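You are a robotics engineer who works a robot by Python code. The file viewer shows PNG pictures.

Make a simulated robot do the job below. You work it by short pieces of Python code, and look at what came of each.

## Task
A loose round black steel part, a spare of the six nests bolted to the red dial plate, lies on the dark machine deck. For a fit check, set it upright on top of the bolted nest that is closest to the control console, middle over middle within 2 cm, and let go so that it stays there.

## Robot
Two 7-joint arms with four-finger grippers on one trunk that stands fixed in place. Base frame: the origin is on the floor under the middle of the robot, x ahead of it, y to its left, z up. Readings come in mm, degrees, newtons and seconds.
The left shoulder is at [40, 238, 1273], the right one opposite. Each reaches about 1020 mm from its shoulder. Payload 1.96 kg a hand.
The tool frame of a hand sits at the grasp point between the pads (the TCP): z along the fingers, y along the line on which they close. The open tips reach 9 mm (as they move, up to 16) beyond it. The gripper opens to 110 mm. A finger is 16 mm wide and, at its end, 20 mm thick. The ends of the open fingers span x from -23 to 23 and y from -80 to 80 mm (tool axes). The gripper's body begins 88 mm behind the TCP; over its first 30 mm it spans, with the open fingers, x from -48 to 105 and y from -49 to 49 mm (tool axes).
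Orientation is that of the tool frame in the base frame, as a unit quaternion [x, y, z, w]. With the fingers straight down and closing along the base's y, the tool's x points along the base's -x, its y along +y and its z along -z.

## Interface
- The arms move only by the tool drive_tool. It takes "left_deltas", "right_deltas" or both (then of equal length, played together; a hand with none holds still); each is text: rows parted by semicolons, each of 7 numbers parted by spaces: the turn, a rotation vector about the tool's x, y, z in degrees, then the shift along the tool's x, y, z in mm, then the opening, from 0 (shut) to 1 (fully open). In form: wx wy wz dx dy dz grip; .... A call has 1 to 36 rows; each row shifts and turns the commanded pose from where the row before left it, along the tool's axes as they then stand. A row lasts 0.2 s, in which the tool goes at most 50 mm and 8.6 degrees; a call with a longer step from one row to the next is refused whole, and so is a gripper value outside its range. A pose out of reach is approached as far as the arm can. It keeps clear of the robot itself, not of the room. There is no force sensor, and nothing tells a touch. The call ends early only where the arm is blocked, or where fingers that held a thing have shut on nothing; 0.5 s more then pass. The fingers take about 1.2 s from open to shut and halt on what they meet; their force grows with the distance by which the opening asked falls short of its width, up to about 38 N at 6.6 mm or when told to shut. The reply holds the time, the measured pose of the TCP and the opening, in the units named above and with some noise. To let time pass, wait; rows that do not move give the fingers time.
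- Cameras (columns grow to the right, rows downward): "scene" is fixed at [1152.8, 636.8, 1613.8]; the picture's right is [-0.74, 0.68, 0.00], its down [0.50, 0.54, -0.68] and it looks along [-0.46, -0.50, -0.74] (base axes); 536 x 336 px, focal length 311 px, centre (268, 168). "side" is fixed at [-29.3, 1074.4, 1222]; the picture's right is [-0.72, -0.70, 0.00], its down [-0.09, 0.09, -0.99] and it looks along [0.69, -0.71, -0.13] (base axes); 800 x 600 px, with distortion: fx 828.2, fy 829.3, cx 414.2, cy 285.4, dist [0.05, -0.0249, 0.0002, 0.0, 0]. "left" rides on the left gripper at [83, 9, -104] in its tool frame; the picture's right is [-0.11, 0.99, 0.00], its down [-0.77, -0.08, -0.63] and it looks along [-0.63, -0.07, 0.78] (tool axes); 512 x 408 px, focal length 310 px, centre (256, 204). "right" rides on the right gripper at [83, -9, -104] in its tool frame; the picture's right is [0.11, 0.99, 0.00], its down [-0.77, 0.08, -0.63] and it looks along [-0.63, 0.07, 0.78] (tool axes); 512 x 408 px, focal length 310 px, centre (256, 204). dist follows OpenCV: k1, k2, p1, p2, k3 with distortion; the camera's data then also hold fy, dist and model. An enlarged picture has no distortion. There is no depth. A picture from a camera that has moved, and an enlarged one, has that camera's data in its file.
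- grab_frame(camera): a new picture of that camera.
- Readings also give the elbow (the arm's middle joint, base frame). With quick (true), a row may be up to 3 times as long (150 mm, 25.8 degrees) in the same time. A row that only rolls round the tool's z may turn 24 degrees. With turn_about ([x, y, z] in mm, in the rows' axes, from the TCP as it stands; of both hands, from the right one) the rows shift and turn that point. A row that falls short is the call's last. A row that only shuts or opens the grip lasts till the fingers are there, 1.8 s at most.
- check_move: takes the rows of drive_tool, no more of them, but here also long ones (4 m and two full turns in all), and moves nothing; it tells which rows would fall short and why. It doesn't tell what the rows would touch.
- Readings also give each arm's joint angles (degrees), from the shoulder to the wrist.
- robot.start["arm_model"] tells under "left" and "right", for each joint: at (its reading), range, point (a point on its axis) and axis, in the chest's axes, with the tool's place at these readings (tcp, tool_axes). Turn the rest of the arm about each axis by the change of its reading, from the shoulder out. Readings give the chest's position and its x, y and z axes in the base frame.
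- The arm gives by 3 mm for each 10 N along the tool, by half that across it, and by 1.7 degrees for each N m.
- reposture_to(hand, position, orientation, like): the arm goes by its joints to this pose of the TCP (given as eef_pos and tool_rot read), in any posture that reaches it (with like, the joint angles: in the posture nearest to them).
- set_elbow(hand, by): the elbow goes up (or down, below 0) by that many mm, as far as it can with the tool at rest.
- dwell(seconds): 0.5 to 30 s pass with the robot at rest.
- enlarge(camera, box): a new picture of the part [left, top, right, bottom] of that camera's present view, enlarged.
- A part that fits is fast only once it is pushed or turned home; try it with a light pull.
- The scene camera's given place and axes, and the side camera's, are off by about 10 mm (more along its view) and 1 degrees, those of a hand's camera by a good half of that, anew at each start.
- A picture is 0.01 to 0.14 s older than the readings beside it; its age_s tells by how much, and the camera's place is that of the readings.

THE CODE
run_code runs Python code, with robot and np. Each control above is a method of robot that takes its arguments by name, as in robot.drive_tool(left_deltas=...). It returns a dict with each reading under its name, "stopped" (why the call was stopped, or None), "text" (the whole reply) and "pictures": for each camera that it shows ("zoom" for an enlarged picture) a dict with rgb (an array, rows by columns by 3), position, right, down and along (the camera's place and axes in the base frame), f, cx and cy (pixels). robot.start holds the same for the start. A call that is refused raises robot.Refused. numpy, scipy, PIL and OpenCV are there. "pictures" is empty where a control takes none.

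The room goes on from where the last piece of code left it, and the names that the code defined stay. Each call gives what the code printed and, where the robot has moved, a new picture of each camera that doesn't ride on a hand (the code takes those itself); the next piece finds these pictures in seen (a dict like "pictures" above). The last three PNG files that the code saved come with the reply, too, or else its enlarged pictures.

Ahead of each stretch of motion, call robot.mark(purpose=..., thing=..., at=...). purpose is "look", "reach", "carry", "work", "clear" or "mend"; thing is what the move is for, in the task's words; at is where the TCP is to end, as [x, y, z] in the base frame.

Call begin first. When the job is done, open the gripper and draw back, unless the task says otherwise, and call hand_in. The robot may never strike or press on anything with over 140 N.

Request:
begin()

```text
The code runs in /workdir/runs/start0.
time_s: 0.0
left_eef_pos: [447.9, 279.7, 1165.7]
left_tool_rot: [-0.089, 0.996, -0.001, -0.001]
left_opening: 110.0
left_joint angles: [100.2, 56.4, -81.9, 125.7, -118.9, 124.4, -142.1]
left_elbow: [306.1, 586.5, 1325.1]
right_eef_pos: [430.3, -124.5, 1151.5]
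right_tool_rot: [-0.088, 0.996, 0.001, -0.001]
right_opening: 110.3
right_joint angles: [94.4, 34.4, -76.6, 127.0, -121.1, 124.9, -139.7]
right_elbow: [422.9, -461.0, 1310.3]
chest position: [1.3, -0.2, 1274.4]
chest axes: [[1.0, 0.0, 0.0], [0.0, 1.0, 0.0], [0.0, 0.0, 1.0]]
at 0 s; pictures: scene, side
```

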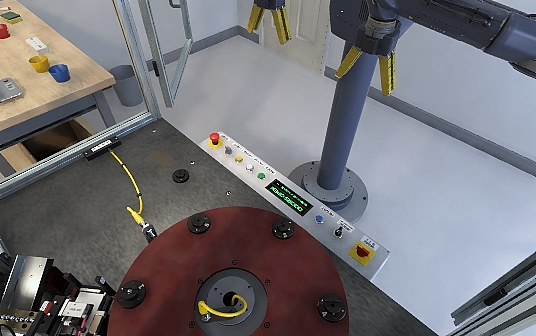

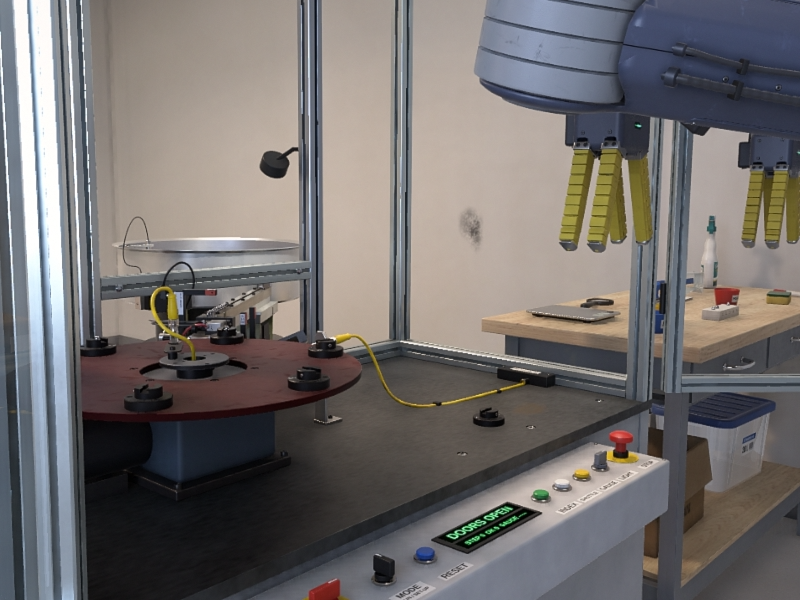

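```python
from PIL import Image
print(robot.start.keys())
for k,p in robot.start['pictures'].items(): print(k,{a:b for a,b in p.items() if a!='rgb'})
def save(p,n): Image.fromarray(np.asarray(p['rgb']).astype('uint8')).save(n)
Z={}
def zoom(cam,box,n):
    r=robot.enlarge(camera=cam,box=box); p=r['pictures']['zoom']; Z[n]=p; save(p,n+'.png'); print(n,p['rgb'].shape,{a:b for a,b in p.items() if a!='rgb'}); return p
zoom('scene',[151,153,211,198],'s_part');zoom('side',[448,385,528,445],'d_part');zoom('side',[268,330,368,405],'d_nest')
print(robot.start['arm_model'])
```

```text
dict_keys(['stopped', 'text', 'time_s', 'left_eef_pos', 'left_tool_rot', 'left_opening', 'left_joint angles', 'left_elbow', 'right_eef_pos', 'right_tool_rot', 'right_opening', 'right_joint angles', 'right_elbow', 'chest position', 'chest axes', 'pictures', 'arm_model'])
scene {'position': array([1152.8,  636.8, 1613.8]), 'right': array([-0.7353,  0.6777,  0.    ]), 'down': array([ 0.4992,  0.5416, -0.6763]), 'along': array([-0.4584, -0.4973, -0.7366]), 'f': 311.1, 'cx': 268.0, 'cy': 168.0, 'age_s': 0.108}
right {'position': array([ 349.3, -145.9, 1256.1]), 'right': array([-2.798e-01,  9.601e-01,  7.000e-04]), 'down': array([0.7459, 0.217 , 0.6297]), 'along': array([ 0.6044,  0.1766, -0.7768]), 'f': 310.4, 'cx': 256.0, 'cy': 204.0, 'age_s': 0.043}
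left {'position': array([ 365.2,  273.8, 1270. ]), 'right': array([-0.0725,  0.9974, -0.0027]), 'down': array([0.7747, 0.0581, 0.6296]), 'along': array([ 0.6281,  0.0436, -0.7769]), 'f': 310.4, 'cx': 256.0, 'cy': 204.0, 'age_s': 0.027}
side {'position': array([ -29.3, 1074.4, 1222. ]), 'right': array([-0.7185, -0.6956,  0.    ]), 'down': array([-0.0877,  0.0906, -0.992 ]), 'along': array([ 0.69  , -0.7127, -0.1261]), 'f': 828.2, 'cx': 414.2, 'cy': 285.4, 'fy': 829.3, 'dist': array([ 0.05  , -0.0249,  0.0002,  0.    ,  0.    ]), 'model': 'radial', 'age_s': 0.11}
s_part (336, 536, 3) {'position': array([1152.8,  636.8, 1613.8]), 'right': array([-0.7353,  0.6777,  0.    ]), 'down': array([ 0.4992,  0.5416, -0.6763]), 'along': array([-0.4584, -0.4973, -0.7366]), 'f': 2323.0, 'cx': 917.6, 'cy': 112.0, 'age_s': 0.108}
d_part (602, 800, 3) {'position': array([ -29.3, 1074.4, 1222. ]), 'right': array([-0.7185, -0.6956,  0.    ]), 'down': array([-0.0877,  0.0906, -0.992 ]), 'along': array([ 0.69  , -0.7127, -0.1261]), 'f': 8295.0, 'cx': -338.3, 'cy': -993.2, 'age_s': 0.11}
d_nest (602, 800, 3) {'position': array([ -29.3, 1074.4, 1222. ]), 'right': array([-0.7185, -0.6956,  0.    ]), 'down': array([-0.0877,  0.0906, -0.992 ]), 'along': array([ 0.69  , -0.7127, -0.1261]), 'f': 6638.7, 'cx': 1169.5, 'cy': -355.6, 'age_s': 0.11}
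{'left': {'at': [100.18, 56.37, -81.86, 125.67, -118.95, 124.35, -142.14], 'range': [[-66.0, 170.0], [-23.0, 147.0], [-147.0, 147.0], [2.0, 144.0], [-164.0, 164.0], [-164.0, 164.0], [-172.0, 172.0]], 'point': [[40.0, 161.1, 0.0], [40.0, 238.3, 0.0], [112.4, 348.8, 13.0], [307.2, 588.6, 52.7], [372.3, 498.1, 80.0], [447.3, 280.7, 120.8], [447.3, 280.6, 65.8]], 'axis': [[0.0, -1.0, 0.0], [-0.1767, 0.0, 0.9843], [-0.5451, -0.8326, -0.0978], [0.2909, -0.0784, -0.9535], [-0.321, 0.9309, -0.1744], [0.4005, 0.7688, 0.4985], [0.0007, 0.0018, 1.0]], 'slides': [False, False, False, False, False, False, False], 'tcp': [447.2, 280.3, -107.1], 'tool_axes': [[-0.9838, -0.1794, 0.001], [-0.1794, 0.9838, -0.0016], [-0.0007, -0.0018, -1.0]]}, 'right': {'at': [94.37, 34.43, -76.56, 127.0, -121.12, 124.93, -139.7], 'range': [[-66.0, 170.0], [-23.0, 147.0], [-147.0, 147.0], [2.0, 144.0], [-164.0, 164.0], [-164.0, 164.0], [-172.0, 172.0]], 'point': [[40.0, -161.1, 0.0], [40.0, -238.3, 0.0], [149.2, -313.4, 8.3], [421.5, -462.0, 36.8], [445.9, -353.1, 63.8], [429.3, -124.0, 106.0], [429.2, -123.9, 51.0]], 'axis': [[0.0, -1.0, 0.0], [0.0761, 0.0, -0.9971], [0.8224, -0.5654, 0.0628], [-0.2051, -0.1918, 0.9598], [-0.0712, 0.9809, 0.1808], [-0.6675, 0.5533, -0.4984], [-0.0014, 0.0015, -1.0]], 'slides': [False, False, False, False, False, False, False], 'tcp': [429.0, -123.7, -121.8], 'tool_axes': [[-0.9847, -0.1745, 0.0011], [-0.1745, 0.9847, 0.0017], [-0.0014, 0.0015, -1.0]]}}
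at 0 s; pictures: s_part.png, d_part.png, d_nest.png
```

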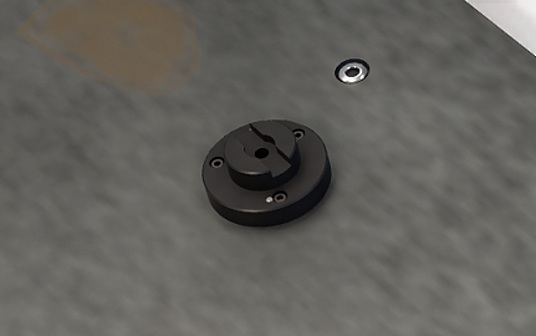

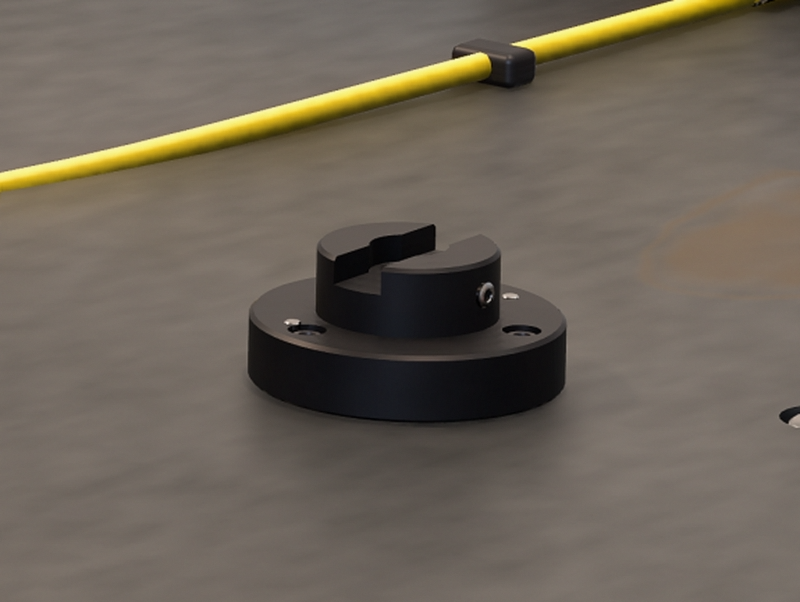

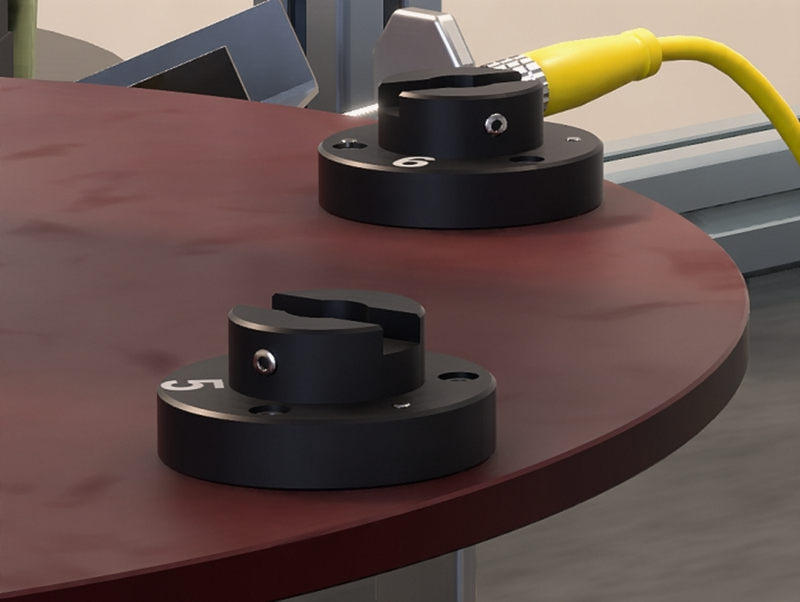

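```python
zoom('scene',[253,207,313,252],'s_nest')
for h in ['left','right']:
    p=robot.grab_frame(camera=h)['pictures'][h]; Z[h+'0']=p
    Image.fromarray(p['rgb']).resize((1024,816),Image.LANCZOS).save(h+'0.png')
```

```text
s_nest (336, 536, 3) {'position': array([1152.8,  636.8, 1613.8]), 'right': array([-0.7353,  0.6777,  0.    ]), 'down': array([ 0.4992,  0.5416, -0.6763]), 'along': array([-0.4584, -0.4973, -0.7366]), 'f': 2323.0, 'cx': 156.0, 'cy': -291.2, 'age_s': 0.108}
at 0 s; pictures: s_nest.png, left0.png, right0.png
```

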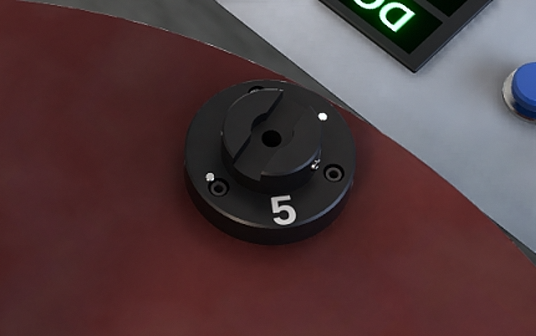

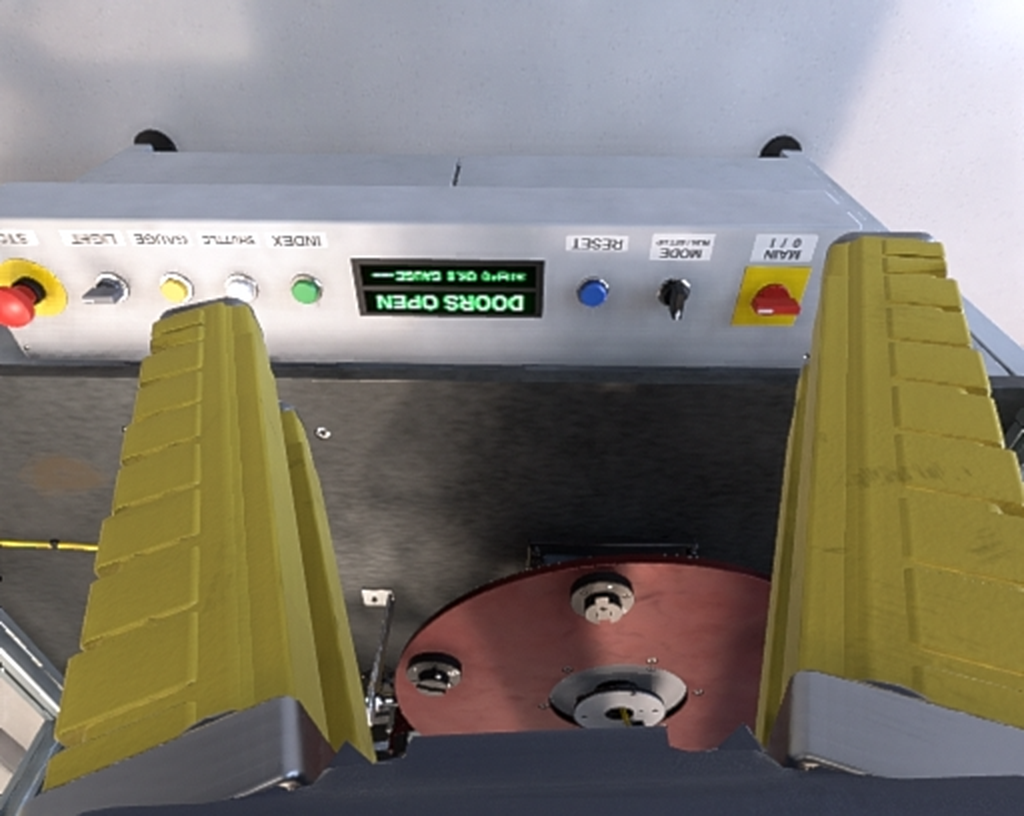

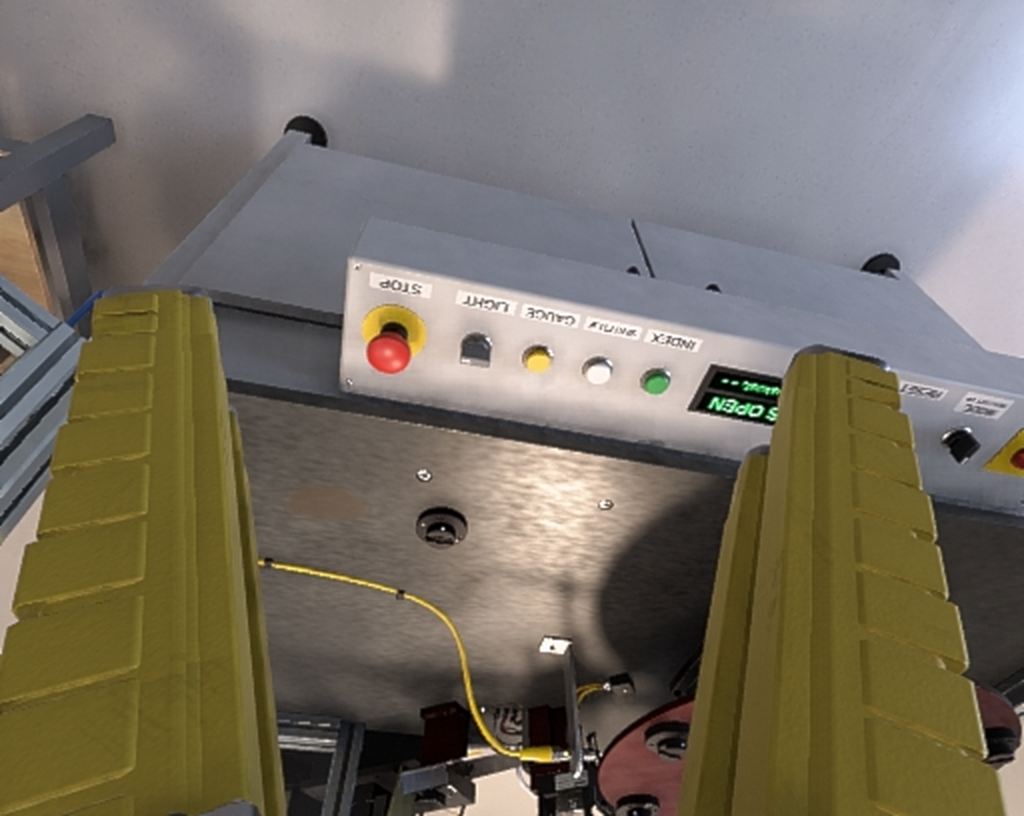

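```python
zoom('right',[190,228,255,280],'r_part');zoom('left',[270,274,335,326],'l_nest')
def ray(p,u,v):
    d=p['along']+p['right']*(u-p['cx'])/p['f']+p['down']*(v-p['cy'])/p.get('fy',p['f']); return np.array(p['position']),d/np.linalg.norm(d)
def tri(obs):
    A=np.zeros((3,3));b=np.zeros(3);rs=[ray(*o) for o in obs]
    for o,d in rs:
        M=np.eye(3)-np.outer(d,d);A+=M;b+=M@o
    X=np.linalg.solve(A,b)
    return X.round(1),[round(float(np.linalg.norm(np.cross(X-o,d))),1) for o,d in rs]
def proj(p,X):
    d=np.asarray(X)-p['position'];z=d@p['along']
    return np.stack([p['cx']+p['f']*(d@p['right'])/z,p['cy']+p.get('fy',p['f'])*(d@p['down'])/z],-1)
print(tri([(Z['s_part'],262,147),(Z['d_part'],408,247)]))
print(tri([(Z['s_nest'],271,131),(Z['d_nest'],327,310)]))
```

```text
r_part (408, 512, 3) {'position': array([ 349.3, -145.9, 1256.1]), 'right': array([-2.798e-01,  9.601e-01,  7.000e-04]), 'down': array([0.7459, 0.217 , 0.6297]), 'along': array([ 0.6044,  0.1766, -0.7768]), 'f': 2435.5, 'cx': 518.8, 'cy': -188.3, 'age_s': 0.043}
l_nest (408, 512, 3) {'position': array([ 365.2,  273.8, 1270. ]), 'right': array([-0.0725,  0.9974, -0.0027]), 'down': array([0.7747, 0.0581, 0.6296]), 'along': array([ 0.6281,  0.0436, -0.7769]), 'f': 2435.5, 'cx': -108.8, 'cy': -549.2, 'age_s': 0.027}
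(array([896.1, -85.5, 810.9]), [7.6, 7.6])
(array([852.1, 366.7, 966.6]), [5.2, 5.2])
at 0 s; pictures: r_part.png, l_nest.png
```

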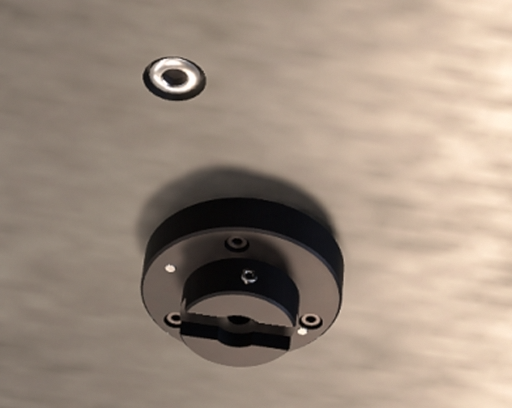

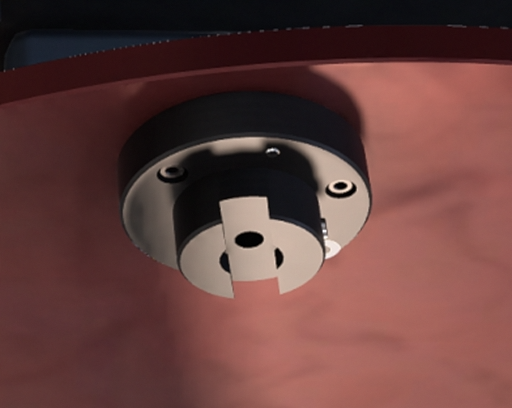

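```python
print(tri([(Z['s_part'],262,147),(Z['d_part'],408,247),(Z['r_part'],236,329)]))
print(tri([(Z['s_nest'],271,131),(Z['d_nest'],327,310),(Z['l_nest'],251,259)]))
from PIL import ImageDraw
feat={'scr1':{'scene':(192,162.5),'side':(530,427),'right':(212,238)},
'scr2':{'scene':(229,193),'side':(462,453),'right':(302.5,252),'left':(161,216)},
'green':{'scene':(261,175),'side':(541,494),'right':(328,191),'left':(153,145)},
'yel':{'scene':(239,158),'side':(582,474),'right':(269,180),'left':(87,145)},
'blue':{'scene':(319,218),'side':(425,552),'left':(297,146)},
'n6':{'scene':(198,222),'side':(325,344),'right':(334,372),'left':(217,339)},
'foot':{'side':(328,419),'right':(277,323),'left':(187,299)}}
cams=['scene','side','right','left']
crops={}
W=240
for part,names in enumerate([['scr1','scr2','green','yel'],['blue','n6','foot']]):
    M=Image.new('RGB',(W*4,W*len(names)))
    for i,n in enumerate(names):
        for j,c in enumerate(cams):
            if c in feat[n]:
                u,v=feat[n][c];u=int(round(u));v=int(round(v)); h=16 if c!='side' else 22
                p=robot.enlarge(camera=c,box=[u-h,v-h,u+h,v+h])['pictures']['zoom']
                H,Wd=p['rgb'].shape[:2]; x0=(Wd-H)//2
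                s=W/H
                q=dict(p);q['f']=p['f']*s;q['cx']=(p['cx']-x0)*s+j*W;q['cy']=p['cy']*s+i*W
                crops[n,c]=q
                M.paste(Image.fromarray(p['rgb'][:,x0:x0+H]).resize((W,W),Image.LANCZOS),(j*W,i*W))
    M.save(f'm{part}.png')
```

```text
(array([893.9, -75.7, 815.8]), [10.8, 7.7, 5.9])
(array([845.2, 375.9, 965.7]), [14.2, 1.6, 13.8])
at 0 s; pictures: m0.png, m1.png
```

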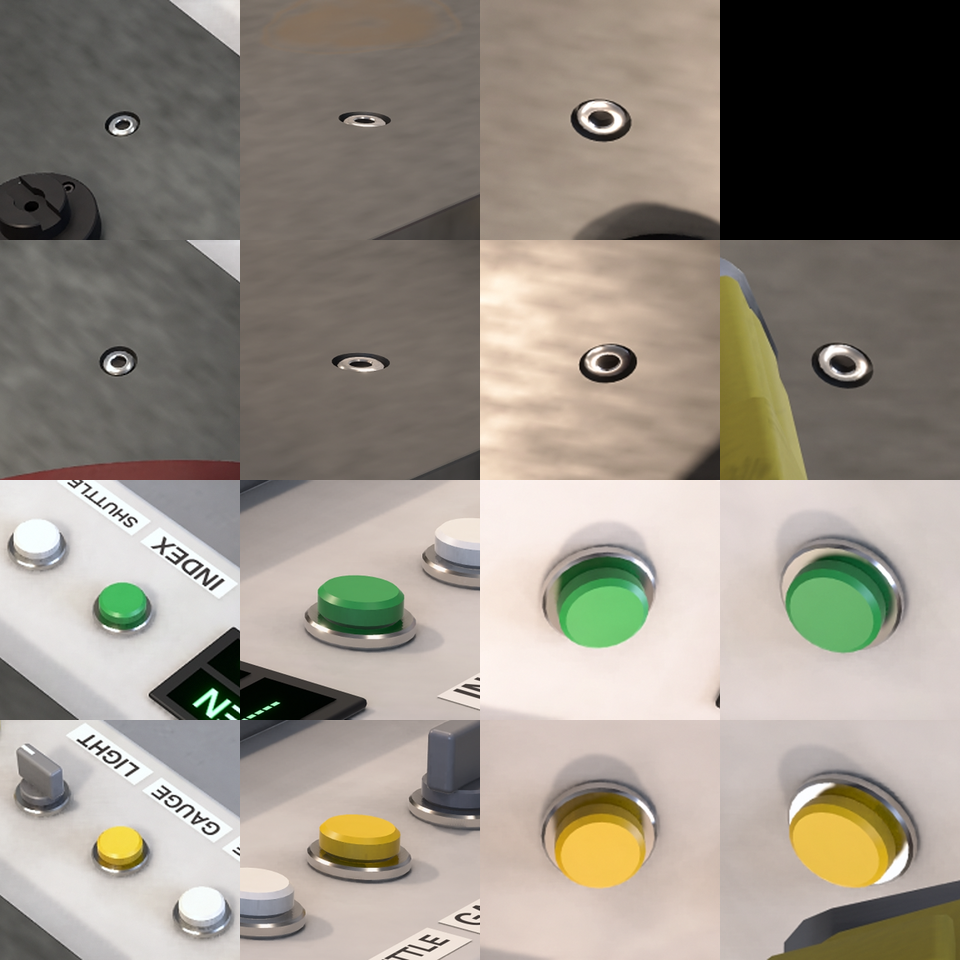

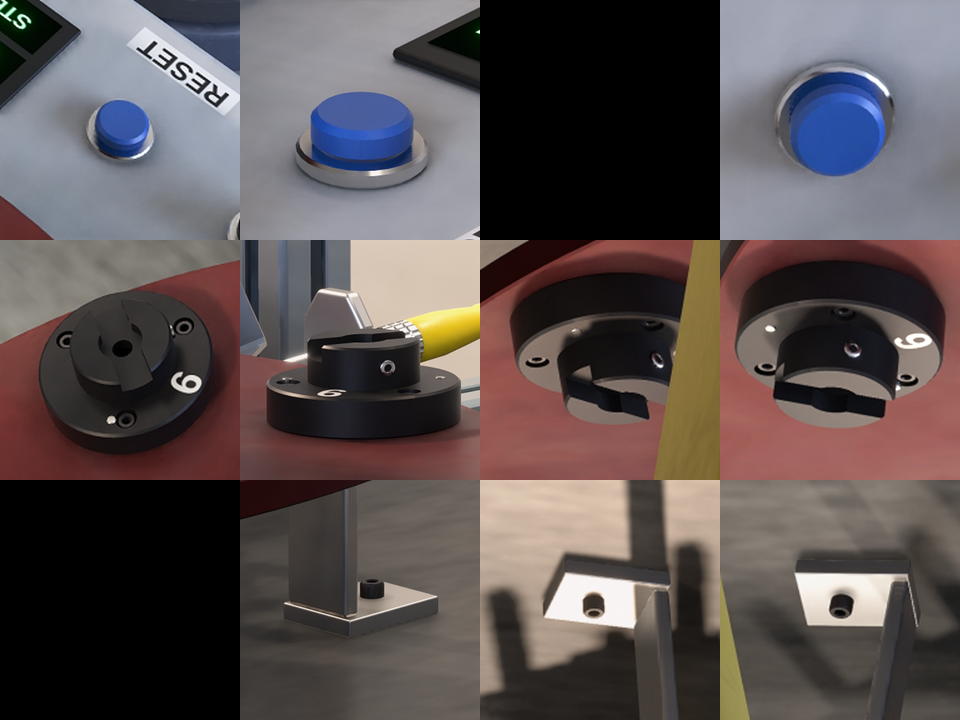

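```python
from scipy.spatial.transform import Rotation as R
from scipy.optimize import least_squares
pix={'scr1':{'scene':(122.5,123.5),'side':(364.5,119.5),'right':(601,120)},
'scr2':{'scene':(118.5,361),'side':(361,362),'right':(607.5,363),'left':(842,365)},
'green':{'scene':(122,600),'side':(360,592),'right':(605,617),'left':(834,615)},
'yel':{'scene':(120,843),'side':(359,829),'right':(600,858),'left':(837,850)},
'blue':{'scene':(122,121),'side':(362,112),'left':(838,135)},
'n6':{'scene':(120,340),'side':(364,339),'right':(618,402),'left':(832,400)},
'foot':{'side':(372,581),'right':(594,612),'left':(840,612)}}
obs=[]
for n in pix:
    for c,uv in pix[n].items(): obs.append((n,c,crops[n,c],uv))
obs+=[('part','scene',Z['s_part'],(262,147)),('part','side',Z['d_part'],(408,247)),('part','right',Z['r_part'],(236,329)),
('n5','scene',Z['s_nest'],(271,131)),('n5','side',Z['d_nest'],(327,310)),('n5','left',Z['l_nest'],(251,259))]
def corr(p,x):
    B=np.stack([p['right'],p['down'],p['along']],1)
    B2=B@R.from_rotvec(np.radians(x[3:6])).as_matrix()
    q=dict(p);q['position']=p['position']+B@x[:3];q['right'],q['down'],q['along']=B2.T;return q
def BA(obs,extra=None):
    names=sorted(set(o[0] for o in obs))
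    X0=[tri([(o[2],*o[3]) for o in obs if o[0]==n])[0] for n in names]
    sig={'scene':[6,6,10,.6,.6,.6],'side':[6,6,10,.6,.6,.6],'right':[3.5,3.5,5,.4,.4,.4],'left':[3.5,3.5,5,.4,.4,.4]}
    def res(x):
        C=dict(zip(cams,x[:24].reshape(4,6)));P=dict(zip(names,x[24:].reshape(-1,3)));r=[]
        for n,c,p,uv in obs:
            r+=list((proj(corr(p,C[c]),P[n])-uv)/p['f']/0.0007)
        for c in cams:r+=list(C[c]/sig[c])
        r+=[(P['scr1'][2]-P['scr2'][2])/.3,(P['n5'][2]-P['n6'][2])/.3,(P['yel'][2]-P['blue'][2])/.3,(P['green'][2]-P['blue'][2])/.3]
        return np.array(r)
    s=least_squares(res,np.r_[np.zeros(24),np.ravel(X0)])
    sd=np.sqrt(np.diag(np.linalg.inv(s.jac.T@s.jac)))
    C=dict(zip(cams,s.x[:24].reshape(4,6)));P=dict(zip(names,s.x[24:].reshape(-1,3)))
    print('cost',s.cost)
    for c in C:print(c,C[c].round(2))
    for i,n in enumerate(names):print(n,P[n].round(1),sd[24+3*i:27+3*i].round(1))
    return C,P
C,P=BA(obs)
def onz(p,u,v,z):
    o,d=ray(p,u,v);return o+d*(z-o[2])/d[2]
for n,k,fl,bo in [('part','d_part',(248,567),(316,501)),('n5','d_nest',(157,496),(228,426))]:
    q=corr(Z[k],C['side']);d=(P[n]-q['position'])@q['along'];s=d/q['f'];print(n,s,(fl[1]-fl[0])*s,(bo[1]-bo[0])*s)
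```

```text
cost 11.193909111662196
scene [ 3.380e+00  2.660e+00 -1.215e+01 -1.000e-02  9.600e-01 -8.800e-01]
side [ 0.46  5.22  7.97  0.4  -0.05 -0.62]
right [ 2.63 -3.63 -0.3  -0.19  0.21 -0.18]
left [-3.29  4.26 -2.3  -0.2  -0.46  0.03]
blue [639.9 358.9 772.6] [3.4 3.  3.9]
foot [1087.5  134.   806.4] [5.7 3.7 4.3]
green [656.4  96.3 772.6] [3.5 3.  3.9]
n5 [839.8 379.5 969.7] [3.7 3.1 3.4]
n6 [985.7 228.8 969.7] [4.5 3.2 3.4]
part [885.4 -65.2 819.9] [4.6 3.6 3.9]
scr1 [817.7 -99.2 796.2] [4.3 3.6 3.9]
scr2 [805.4  99.8 796.2] [4.  3.1 3.9]
yel [664.1 -23.1 772.6] [3.6 3.3 3.9]
part 0.17895793481901964 57.08758120726726 33.107217941518634
n5 0.1684310399516848 57.098122543621145 33.34934591043359
at 0 s; pictures: none, as the robot has not moved
```

```python
zoom('side',[545,175,665,265],'fing');zoom('side',[480,60,740,260],'hand');zoom('scene',[310,0,470,100],'hand2')
def ori(yaw,pitch,up=True):
    y,p=np.radians([yaw,pitch]);f=np.array([np.cos(y),np.sin(y),0]);k=np.array([0,0,1.])
    z=f*np.cos(p)-k*np.sin(p);x=f*np.sin(p)+k*np.cos(p)
    if not up:x=-x
    return R.from_matrix(np.stack([x,np.cross(z,x),z],1))
def rows(p0,R0,poses):
    out=[];p0=np.array(p0,float)
    for p,Rn,g in poses:
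        w=np.degrees((R0.inv()*Rn).as_rotvec());d=R0.inv().apply(np.array(p)-p0)
        out.append(' '.join(f'{v:.3f}' for v in [*w,*d,g]));p0=np.array(p,float);R0=Rn
    return '; '.join(out)
S=robot.start
pL=np.array(S['left_eef_pos']);RL=R.from_quat(S['left_tool_rot'])
for pitch in [28,33,38,42,46]:
    r=robot.check_move(left_deltas=rows(pL,RL,[([886,-65,826],ori(-19.7,pitch),1)]))
    print(pitch,r['text'])
```

```text
fing (602, 800, 3) {'position': array([ -29.3, 1074.4, 1222. ]), 'right': array([-0.7185, -0.6956,  0.    ]), 'down': array([-0.0877,  0.0906, -0.992 ]), 'along': array([ 0.69  , -0.7127, -0.1261]), 'f': 5548.6, 'cx': -873.9, 'cy': 737.3, 'age_s': 0.11}
hand (602, 800, 3) {'position': array([ -29.3, 1074.4, 1222. ]), 'right': array([-0.7185, -0.6956,  0.    ]), 'down': array([-0.0877,  0.0906, -0.992 ]), 'along': array([ 0.69  , -0.7127, -0.1261]), 'f': 2502.4, 'cx': -187.9, 'cy': 677.6, 'age_s': 0.11}
hand2 (336, 536, 3) {'position': array([1152.8,  636.8, 1613.8]), 'right': array([-0.7353,  0.6777,  0.    ]), 'down': array([ 0.4992,  0.5416, -0.6763]), 'along': array([-0.4584, -0.4973, -0.7366]), 'f': 1042.2, 'cx': -140.7, 'cy': 562.8, 'age_s': 0.108}
28 left hand would fall short: row 1 (row 1: joint 5 at its end (1 is at the shoulder); short by 67.0 mm and 16.0 degrees; another posture of the arm reaches the last pose)
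33 every row is in reach
38 every row is in reach
42 every row is in reach
46 left hand would fall short: row 1 (row 1: the arm is stretched; short by 4.0 mm and 1.0 degrees; no clear posture reaches the last pose from here)
at 0 s; pictures: scene, side, fing.png, hand.png, hand2.png
```

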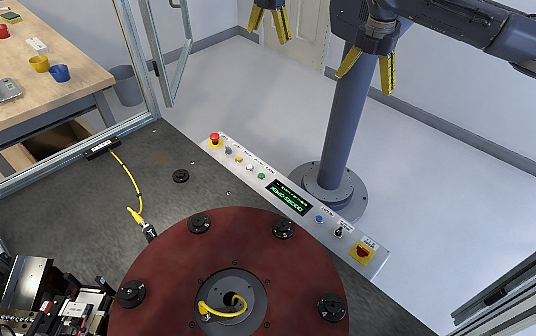

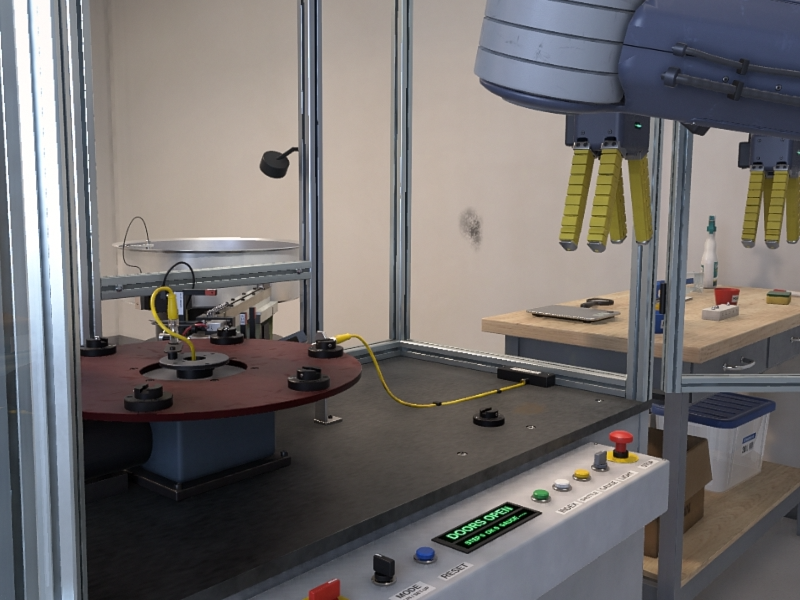

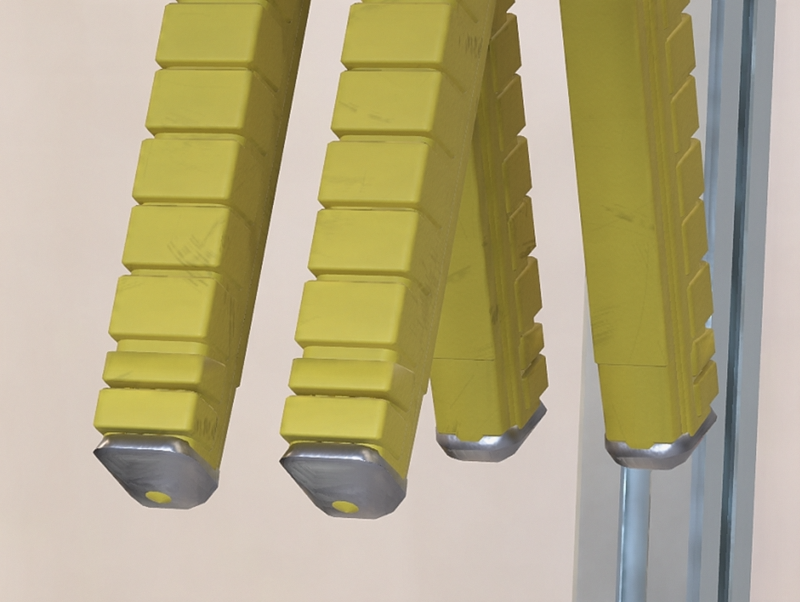

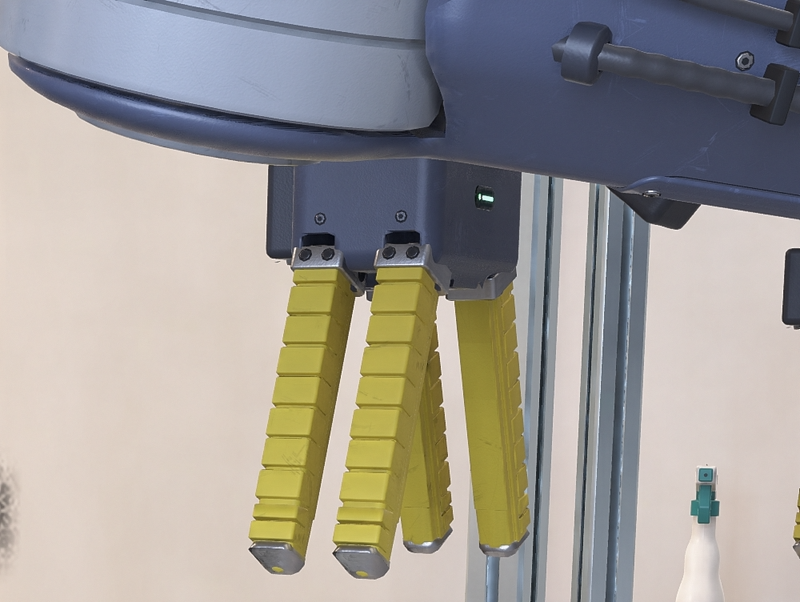

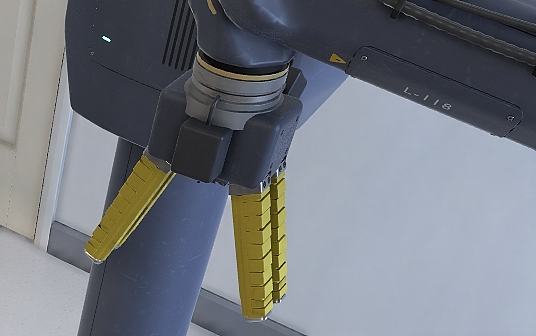

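```python
q=corr(Z['fing'],C['side'])
def ontoolx(q,u,v,x,pt,Rt):
    o,d=ray(q,u,v);o=Rt.inv().apply(o-pt);d=Rt.inv().apply(d);return (o+d*(x-o[0])/d[0]).round(1)
for n,u,v,x in [('dot far',158,497,-15),('dot near',345,507,15),('padline mid near',632,365,15),('padline mid far',464,359,-15),('pad end near',637,447,15),('tip near',645,467,15),('tip far',478,460,-15),('outer cap',326,447,15),('outer cap',140,438,-15),('inner top',600,0,15),('padline L',598,363,7),('padline R',667,366,23)]:
    print(n,ontoolx(q,u,v,x,pL,RL))
Rg=ori(-19.7,40)
for yaw in [-20,-5,10]:
    Rp=ori(yaw,40)
    route=[([850,-52,885],Rg,.85),([886,-65,824],Rg,.85),([860,-50,900],Rg,0),([820,130,1040],ori((yaw-20)/2,40),0),([840,380,1040],Rp,0),([840,380,998],Rp,0),([760,380,1090],Rp,1)]
    print(yaw,robot.check_move(left_deltas=rows(pL,RL,route))['text'])
for pitch in [40,42,44]:
  for dx in [0,4,8]:
    Rg_=ori(-19.7,pitch)
    print(pitch,dx,robot.check_move(left_deltas=rows(pL,RL,[([850,-52,885],Rg_,.85),([886+dx,-65-dx*.36,823],Rg_,.85)]))['text'])
```

```text
dot far [-15.   74.   12.3]
dot near [15.  74.2 12.3]
padline mid near [ 15.  -51.4  -3.9]
padline mid far [-15.  -53.6  -3.7]
pad end near [ 15.  -55.6  10.1]
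tip near [ 15.  -60.1  13.7]
tip far [-15.  -62.1  14. ]
outer cap [15.  82.5  3. ]
outer cap [-15.   81.4   3. ]
inner top [ 15.  -28.7 -64.1]
padline L [  7.  -57.7  -3.7]
padline R [ 23.  -45.3  -4.2]
-20 every row is in reach
-5 every row is in reach
10 every row is in reach
40 0 every row is in reach
40 4 every row is in reach
40 8 left hand would fall short: row 2 (row 2: the arm is stretched; short by 4.0 mm and 0.0 degrees; no clear posture reaches the last pose from here)
42 0 every row is in reach
42 4 every row is in reach
42 8 left hand would fall short: row 2 (row 2: the arm is stretched; short by 6.0 mm and 0.0 degrees; no clear posture reaches the last pose from here)
44 0 every row is in reach
44 4 left hand would fall short: row 2 (row 2: the arm is stretched; short by 6.0 mm and 0.0 degrees; no clear posture reaches the last pose from here)
44 8 left hand would fall short: row 2 (row 2: the arm is stretched; short by 10.0 mm and 0.0 degrees; no clear posture reaches the last pose from here)
at 0 s; pictures: scene, side
```

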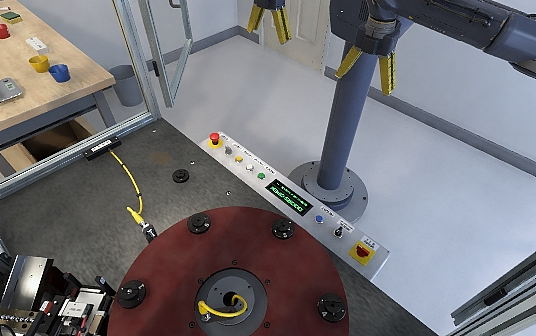

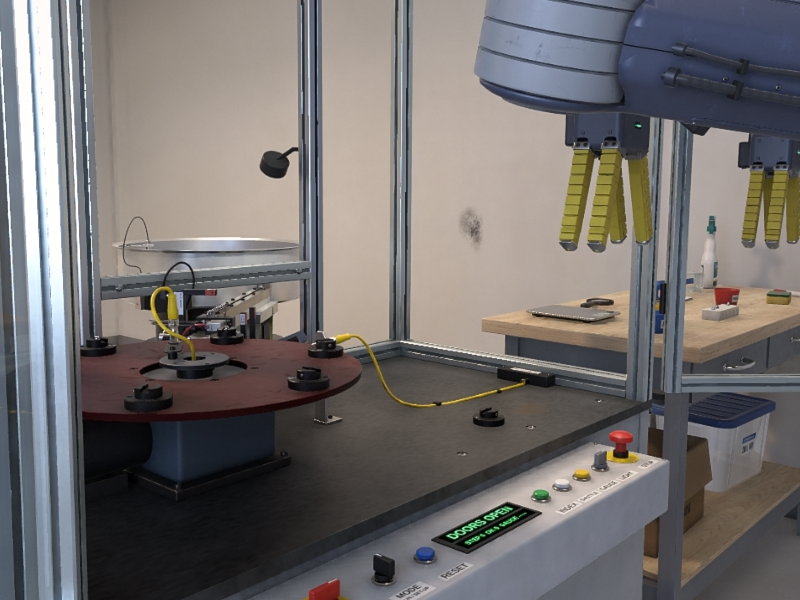

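```python
zoom('side',[720,200,800,260],'fingR');zoom('scene',[325,45,413,100],'sfL');zoom('scene',[230,0,310,50],'sfR')
```

```text
fingR (602, 800, 3) {'position': array([ -29.3, 1074.4, 1222. ]), 'right': array([-0.7185, -0.6956,  0.    ]), 'down': array([-0.0877,  0.0906, -0.992 ]), 'along': array([ 0.69  , -0.7127, -0.1261]), 'f': 8369.4, 'cx': -3065.6, 'cy': 856.0, 'age_s': 0.11}
sfL (336, 536, 3) {'position': array([1152.8,  636.8, 1613.8]), 'right': array([-0.7353,  0.6777,  0.    ]), 'down': array([ 0.4992,  0.5416, -0.6763]), 'along': array([-0.4584, -0.4973, -0.7366]), 'f': 1895.0, 'cx': -347.2, 'cy': 749.7, 'age_s': 0.108}
sfR (336, 536, 3) {'position': array([1152.8,  636.8, 1613.8]), 'right': array([-0.7353,  0.6777,  0.    ]), 'down': array([ 0.4992,  0.5416, -0.6763]), 'along': array([-0.4584, -0.4973, -0.7366]), 'f': 2084.5, 'cx': 254.6, 'cy': 1125.6, 'age_s': 0.108}
at 0 s; pictures: fingR.png, sfL.png, sfR.png
```

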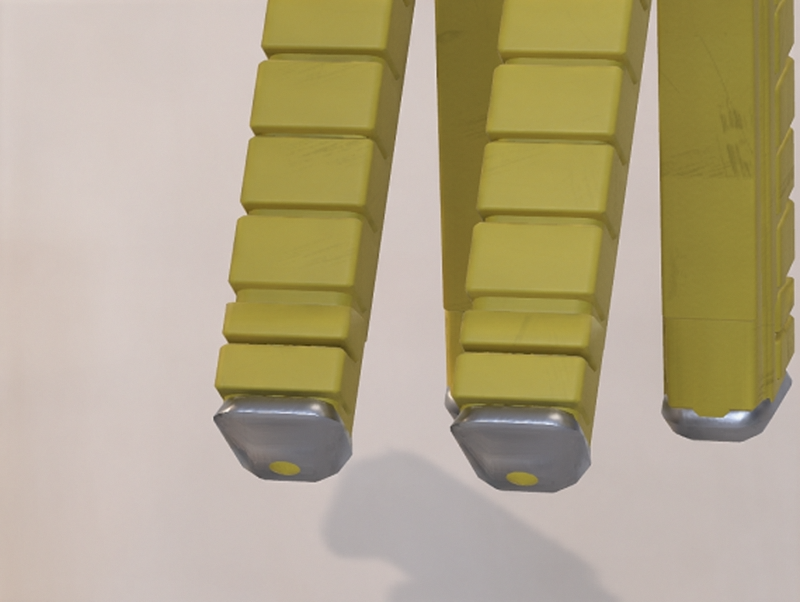

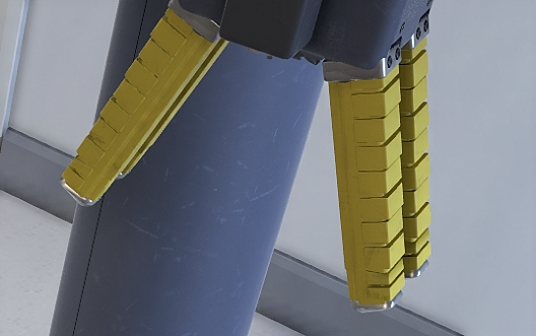

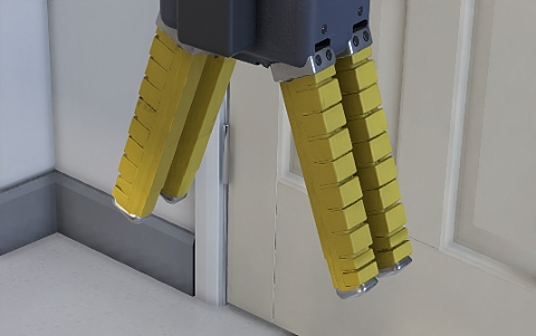

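```python
pR=np.array(S['right_eef_pos']);RR=R.from_quat(S['right_tool_rot'])
poses={'L0':(pL,RL),'R0':(pR,RR)}
# (pose, feature, x, sign y, cam, pic, uv)
fobs=[('L0','cap',15,1,'side','fing',(326,447)),('L0','cap',-15,1,'side','fing',(140,438)),
('R0','cap',15,1,'side','fingR',(515,411)),('R0','cap',-15,1,'side','fingR',(275,400)),
('L0','cap',-15,1,'scene','sfL',(397,298)),('L0','cap',15,1,'scene','sfL',(424,267)),
('R0','cap',-15,1,'scene','sfR',(368,282)),('R0','cap',15,1,'scene','sfR',(403,262)),
('L0','cap',-21,-1,'scene','sfL',(61,180)),('R0','cap',-21,-1,'scene','sfR',(113,200)),
('L0','pad',15,-1,'side','fing',(632,365)),('L0','pad',-15,-1,'side','fing',(464,359)),('R0','pad',15,-1,'side','fingR',(709,319)),
('L0','dot',-15,1,'side','fing',(158,497)),('L0','dot',15,1,'side','fing',(345,507)),('R0','dot',-15,1,'side','fingR',(285,467)),('R0','dot',15,1,'side','fingR',(522,478))]
fprior={'cap':([80,0],[1.5,4]),'pad':([52,-7],[3,4]),'dot':([72,8],[4,2])}
def BA2(obs,fobs):
    names=sorted(set(o[0] for o in obs));pn=list(poses);fn=list(fprior)
    X0=[tri([(o[2],*o[3]) for o in obs if o[0]==n])[0] for n in names]
    sig={'scene':[6,6,10,.6,.6,.6],'side':[6,6,10,.6,.6,.6],'right':[3.5,3.5,5,.4,.4,.4],'left':[3.5,3.5,5,.4,.4,.4]}
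    a=24+3*len(names);b=a+3*len(pn)
    def un(x): return dict(zip(cams,x[:24].reshape(4,6))),dict(zip(names,x[24:a].reshape(-1,3))),dict(zip(pn,x[a:b].reshape(-1,3))),dict(zip(fn,x[b:].reshape(-1,2)))
    def res(x):
        C,P,D,F=un(x);r=[]
        for n,c,p,uv in obs: r+=list((proj(corr(p,C[c]),P[n])-uv)/p['f']/p.get('sd',0.0007))
        for ps,f,xx,sy,c,k,uv in fobs:
            X=poses[ps][0]+D[ps]+poses[ps][1].apply([xx,sy*F[f][0],F[f][1]])
            r+=list((proj(corr(Z[k],C[c]),X)-uv)/Z[k]['f']/0.001)
        for c in cams:r+=list(C[c]/sig[c])
        for k in pn:r+=list(D[k]/1.0)
        for k in fn:r+=list((F[k]-fprior[k][0])/fprior[k][1])
        r+=[(P['scr1'][2]-P['scr2'][2])/.3,(P['n5'][2]-P['n6'][2])/.3,(P['yel'][2]-P['blue'][2])/.3,(P['green'][2]-P['blue'][2])/.3]
        return np.array(r)
    s=least_squares(res,np.r_[np.zeros(24),np.ravel(X0),np.zeros(3*len(pn)),np.ravel([fprior[k][0] for k in fn])])
    sd=np.sqrt(np.diag(np.linalg.inv(s.jac.T@s.jac)));C,P,D,F=un(s.x)
    print('cost',s.cost,len(s.fun)-len(s.x))
    for c in C:print(c,C[c].round(2))
    for i,n in enumerate(names):print(n,P[n].round(1),sd[24+3*i:27+3*i].round(1))
    print({k:v.round(1) for k,v in D.items()},{k:v.round(1) for k,v in F.items()})
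    return C,P
np.set_printoptions(suppress=True,precision=2)
C,P=BA2(obs,fobs)
```

```text
cost 15.126859430938838 73
scene [  1.82   0.65 -14.03   0.07   0.97  -0.81]
side [-0.04  3.07  7.37  0.44  0.06 -0.66]
right [ 1.33 -3.44 -3.84 -0.2   0.09 -0.16]
left [-4.21  5.42 -5.03 -0.19 -0.6   0.05]
blue [639.6 356.6 774.9] [1.8 1.5 2.2]
foot [1087.6  130.7  808.8] [3.1 2.  2.9]
green [655.8  93.6 774.9] [1.7 1.4 2.2]
n5 [839.9 377.2 972.1] [1.9 1.6 2.2]
n6 [985.9 226.  972.1] [2.2 1.7 2.3]
part [884.9 -68.5 822.5] [2.2 1.9 2.4]
scr1 [ 817.1 -102.4  798.7] [2.1 1.9 2.3]
scr2 [804.9  96.9 798.6] [1.9 1.5 2.3]
yel [663.3 -26.1 775. ] [1.7 1.6 2.2]
{'L0': array([-0.4,  0. , -0.1]), 'R0': array([ 0.4,  0.2, -0.3])} {'cap': array([79.5,  0.2]), 'pad': array([54.5, -6.8]), 'dot': array([72.1,  9.4])}
at 0 s; pictures: none, as the robot has not moved
```

```python
def ease(n,ramp=0.25):
    t=(np.arange(n)+.5)/n;v=np.minimum(1,np.minimum(t,1-t)/ramp);v=np.sin(v*np.pi/2);return np.cumsum(v)/v.sum()
PITCH=37;YAW=-20
Rg=ori(YAW,PITCH);Rd=ori(YAW,90)
tw=(Rd*RL.inv()).as_rotvec();sw=(Rg*Rd.inv()).as_rotvec();print(np.degrees(tw),np.degrees(sw))
pre=np.array([848,-55,878.])
ctrl=np.array([700,40,1050.])
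path=[((1-s)**2*pL+2*s*(1-s)*ctrl+s*s*pre,R.from_rotvec(sw*s)*R.from_rotvec(tw*s)*RL,1-.2*s) for s in ease(23,.2)]
txt=rows(pL,RL,path)
A=np.array([[float(v) for v in r.split()] for r in txt.split(';')]);print(np.linalg.norm(A[:,:3],axis=1).max(),np.linalg.norm(A[:,3:6],axis=1).max())
ck=robot.check_move(left_deltas=txt+'; '+rows(pre,Rg,[([889,-70,826],Rg,.8),([860,-50,900],Rg,0),([810,130,1040],Rg,0),([842,377,1040],ori(0,PITCH),0),([842,377,1000],ori(0,PITCH),0)]))['text'];print(ck)
if 'every row' in ck:
    robot.mark(purpose='reach',thing='loose round black steel part',at=pre.tolist())
    r=robot.drive_tool(left_deltas=txt);print(r['text']);cmd=(pre,Rg)
    p=robot.grab_frame(camera='left')['pictures']['left'];Z['left1']=p;Image.fromarray(p['rgb']).resize((1024,816),Image.LANCZOS).save('left1.png')
```

```text
[  0.18   0.13 149.79] [-18.13 -49.8   -0.  ]
8.067640671224767 35.084368442370454
every row is in reach
time_s: 5.1
left_eef_pos: [848.5, -53.4, 878.4]
left_tool_rot: [0.88, -0.156, 0.441, 0.077]
left_opening: 89.7
left_joint angles: [68.6, 6.2, -91.5, 56.9, -163.9, 42.9, 50.4]
left_elbow: [452.7, 254.0, 1108.1]
right_eef_pos: [430.3, -124.4, 1151.5]
right_tool_rot: [-0.088, 0.996, 0.001, -0.001]
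right_opening: 110.3
right_joint angles: [94.4, 34.4, -76.6, 127.0, -121.1, 124.9, -139.7]
right_elbow: [421.4, -463.1, 1308.9]
left joints allow a turn about the tool's z of: [280.0, -120.0]
chest position: [1.3, -0.2, 1274.4]
chest axes: [[1.0, 0.0001, 0.0], [-0.0001, 1.0, 0.0], [0.0, 0.0, 1.0]]
at 5 s; pictures: scene, side, left1.png
```

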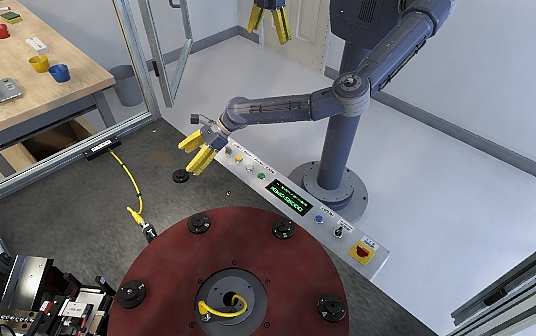

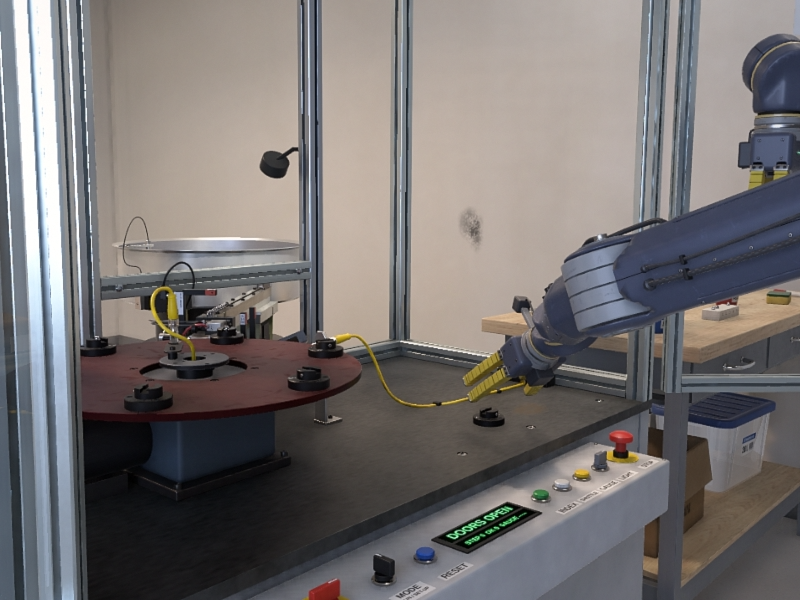

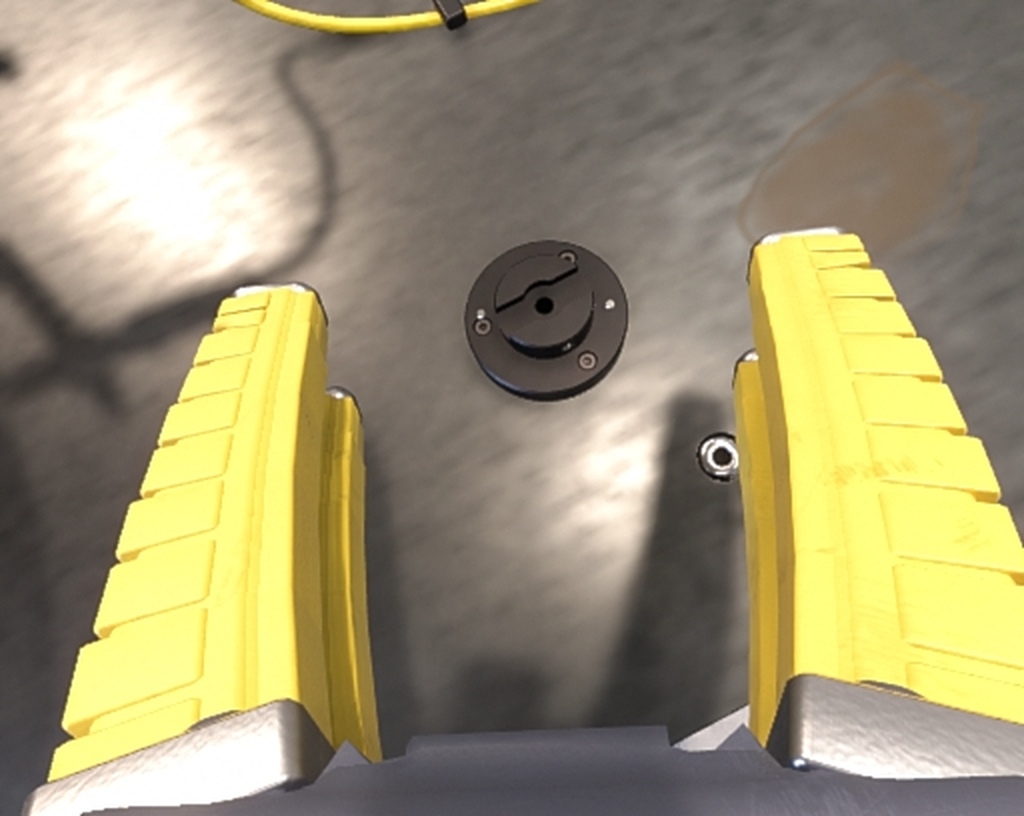

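```python
r1=r;p1=np.array(r['left_eef_pos']);R1=R.from_quat(r['left_tool_rot'])
def zoom(cam,box,n):
    p=robot.enlarge(camera=cam,box=box)['pictures']['zoom']; Z[n]=p; save(p,n+'.png'); return p
zoom('left',[210,110,336,210],'l1_part');zoom('side',[440,350,546,430],'d1');zoom('scene',[155,132,239,185],'s1')
print(proj(corr(Z['l1_part'],C['left']),P['part']),proj(corr(Z['left1'],C['left']),P['scr1'])*2)
for x in (-15,15): print(proj(corr(Z['d1'],C['side']),p1+R1.apply([x,60,11])))
```

```text
[253.52 188.51] [722.25 467.13]
[672.84 309.74]
[633.57 193.96]
at 5 s; pictures: l1_part.png, d1.png, s1.png
```

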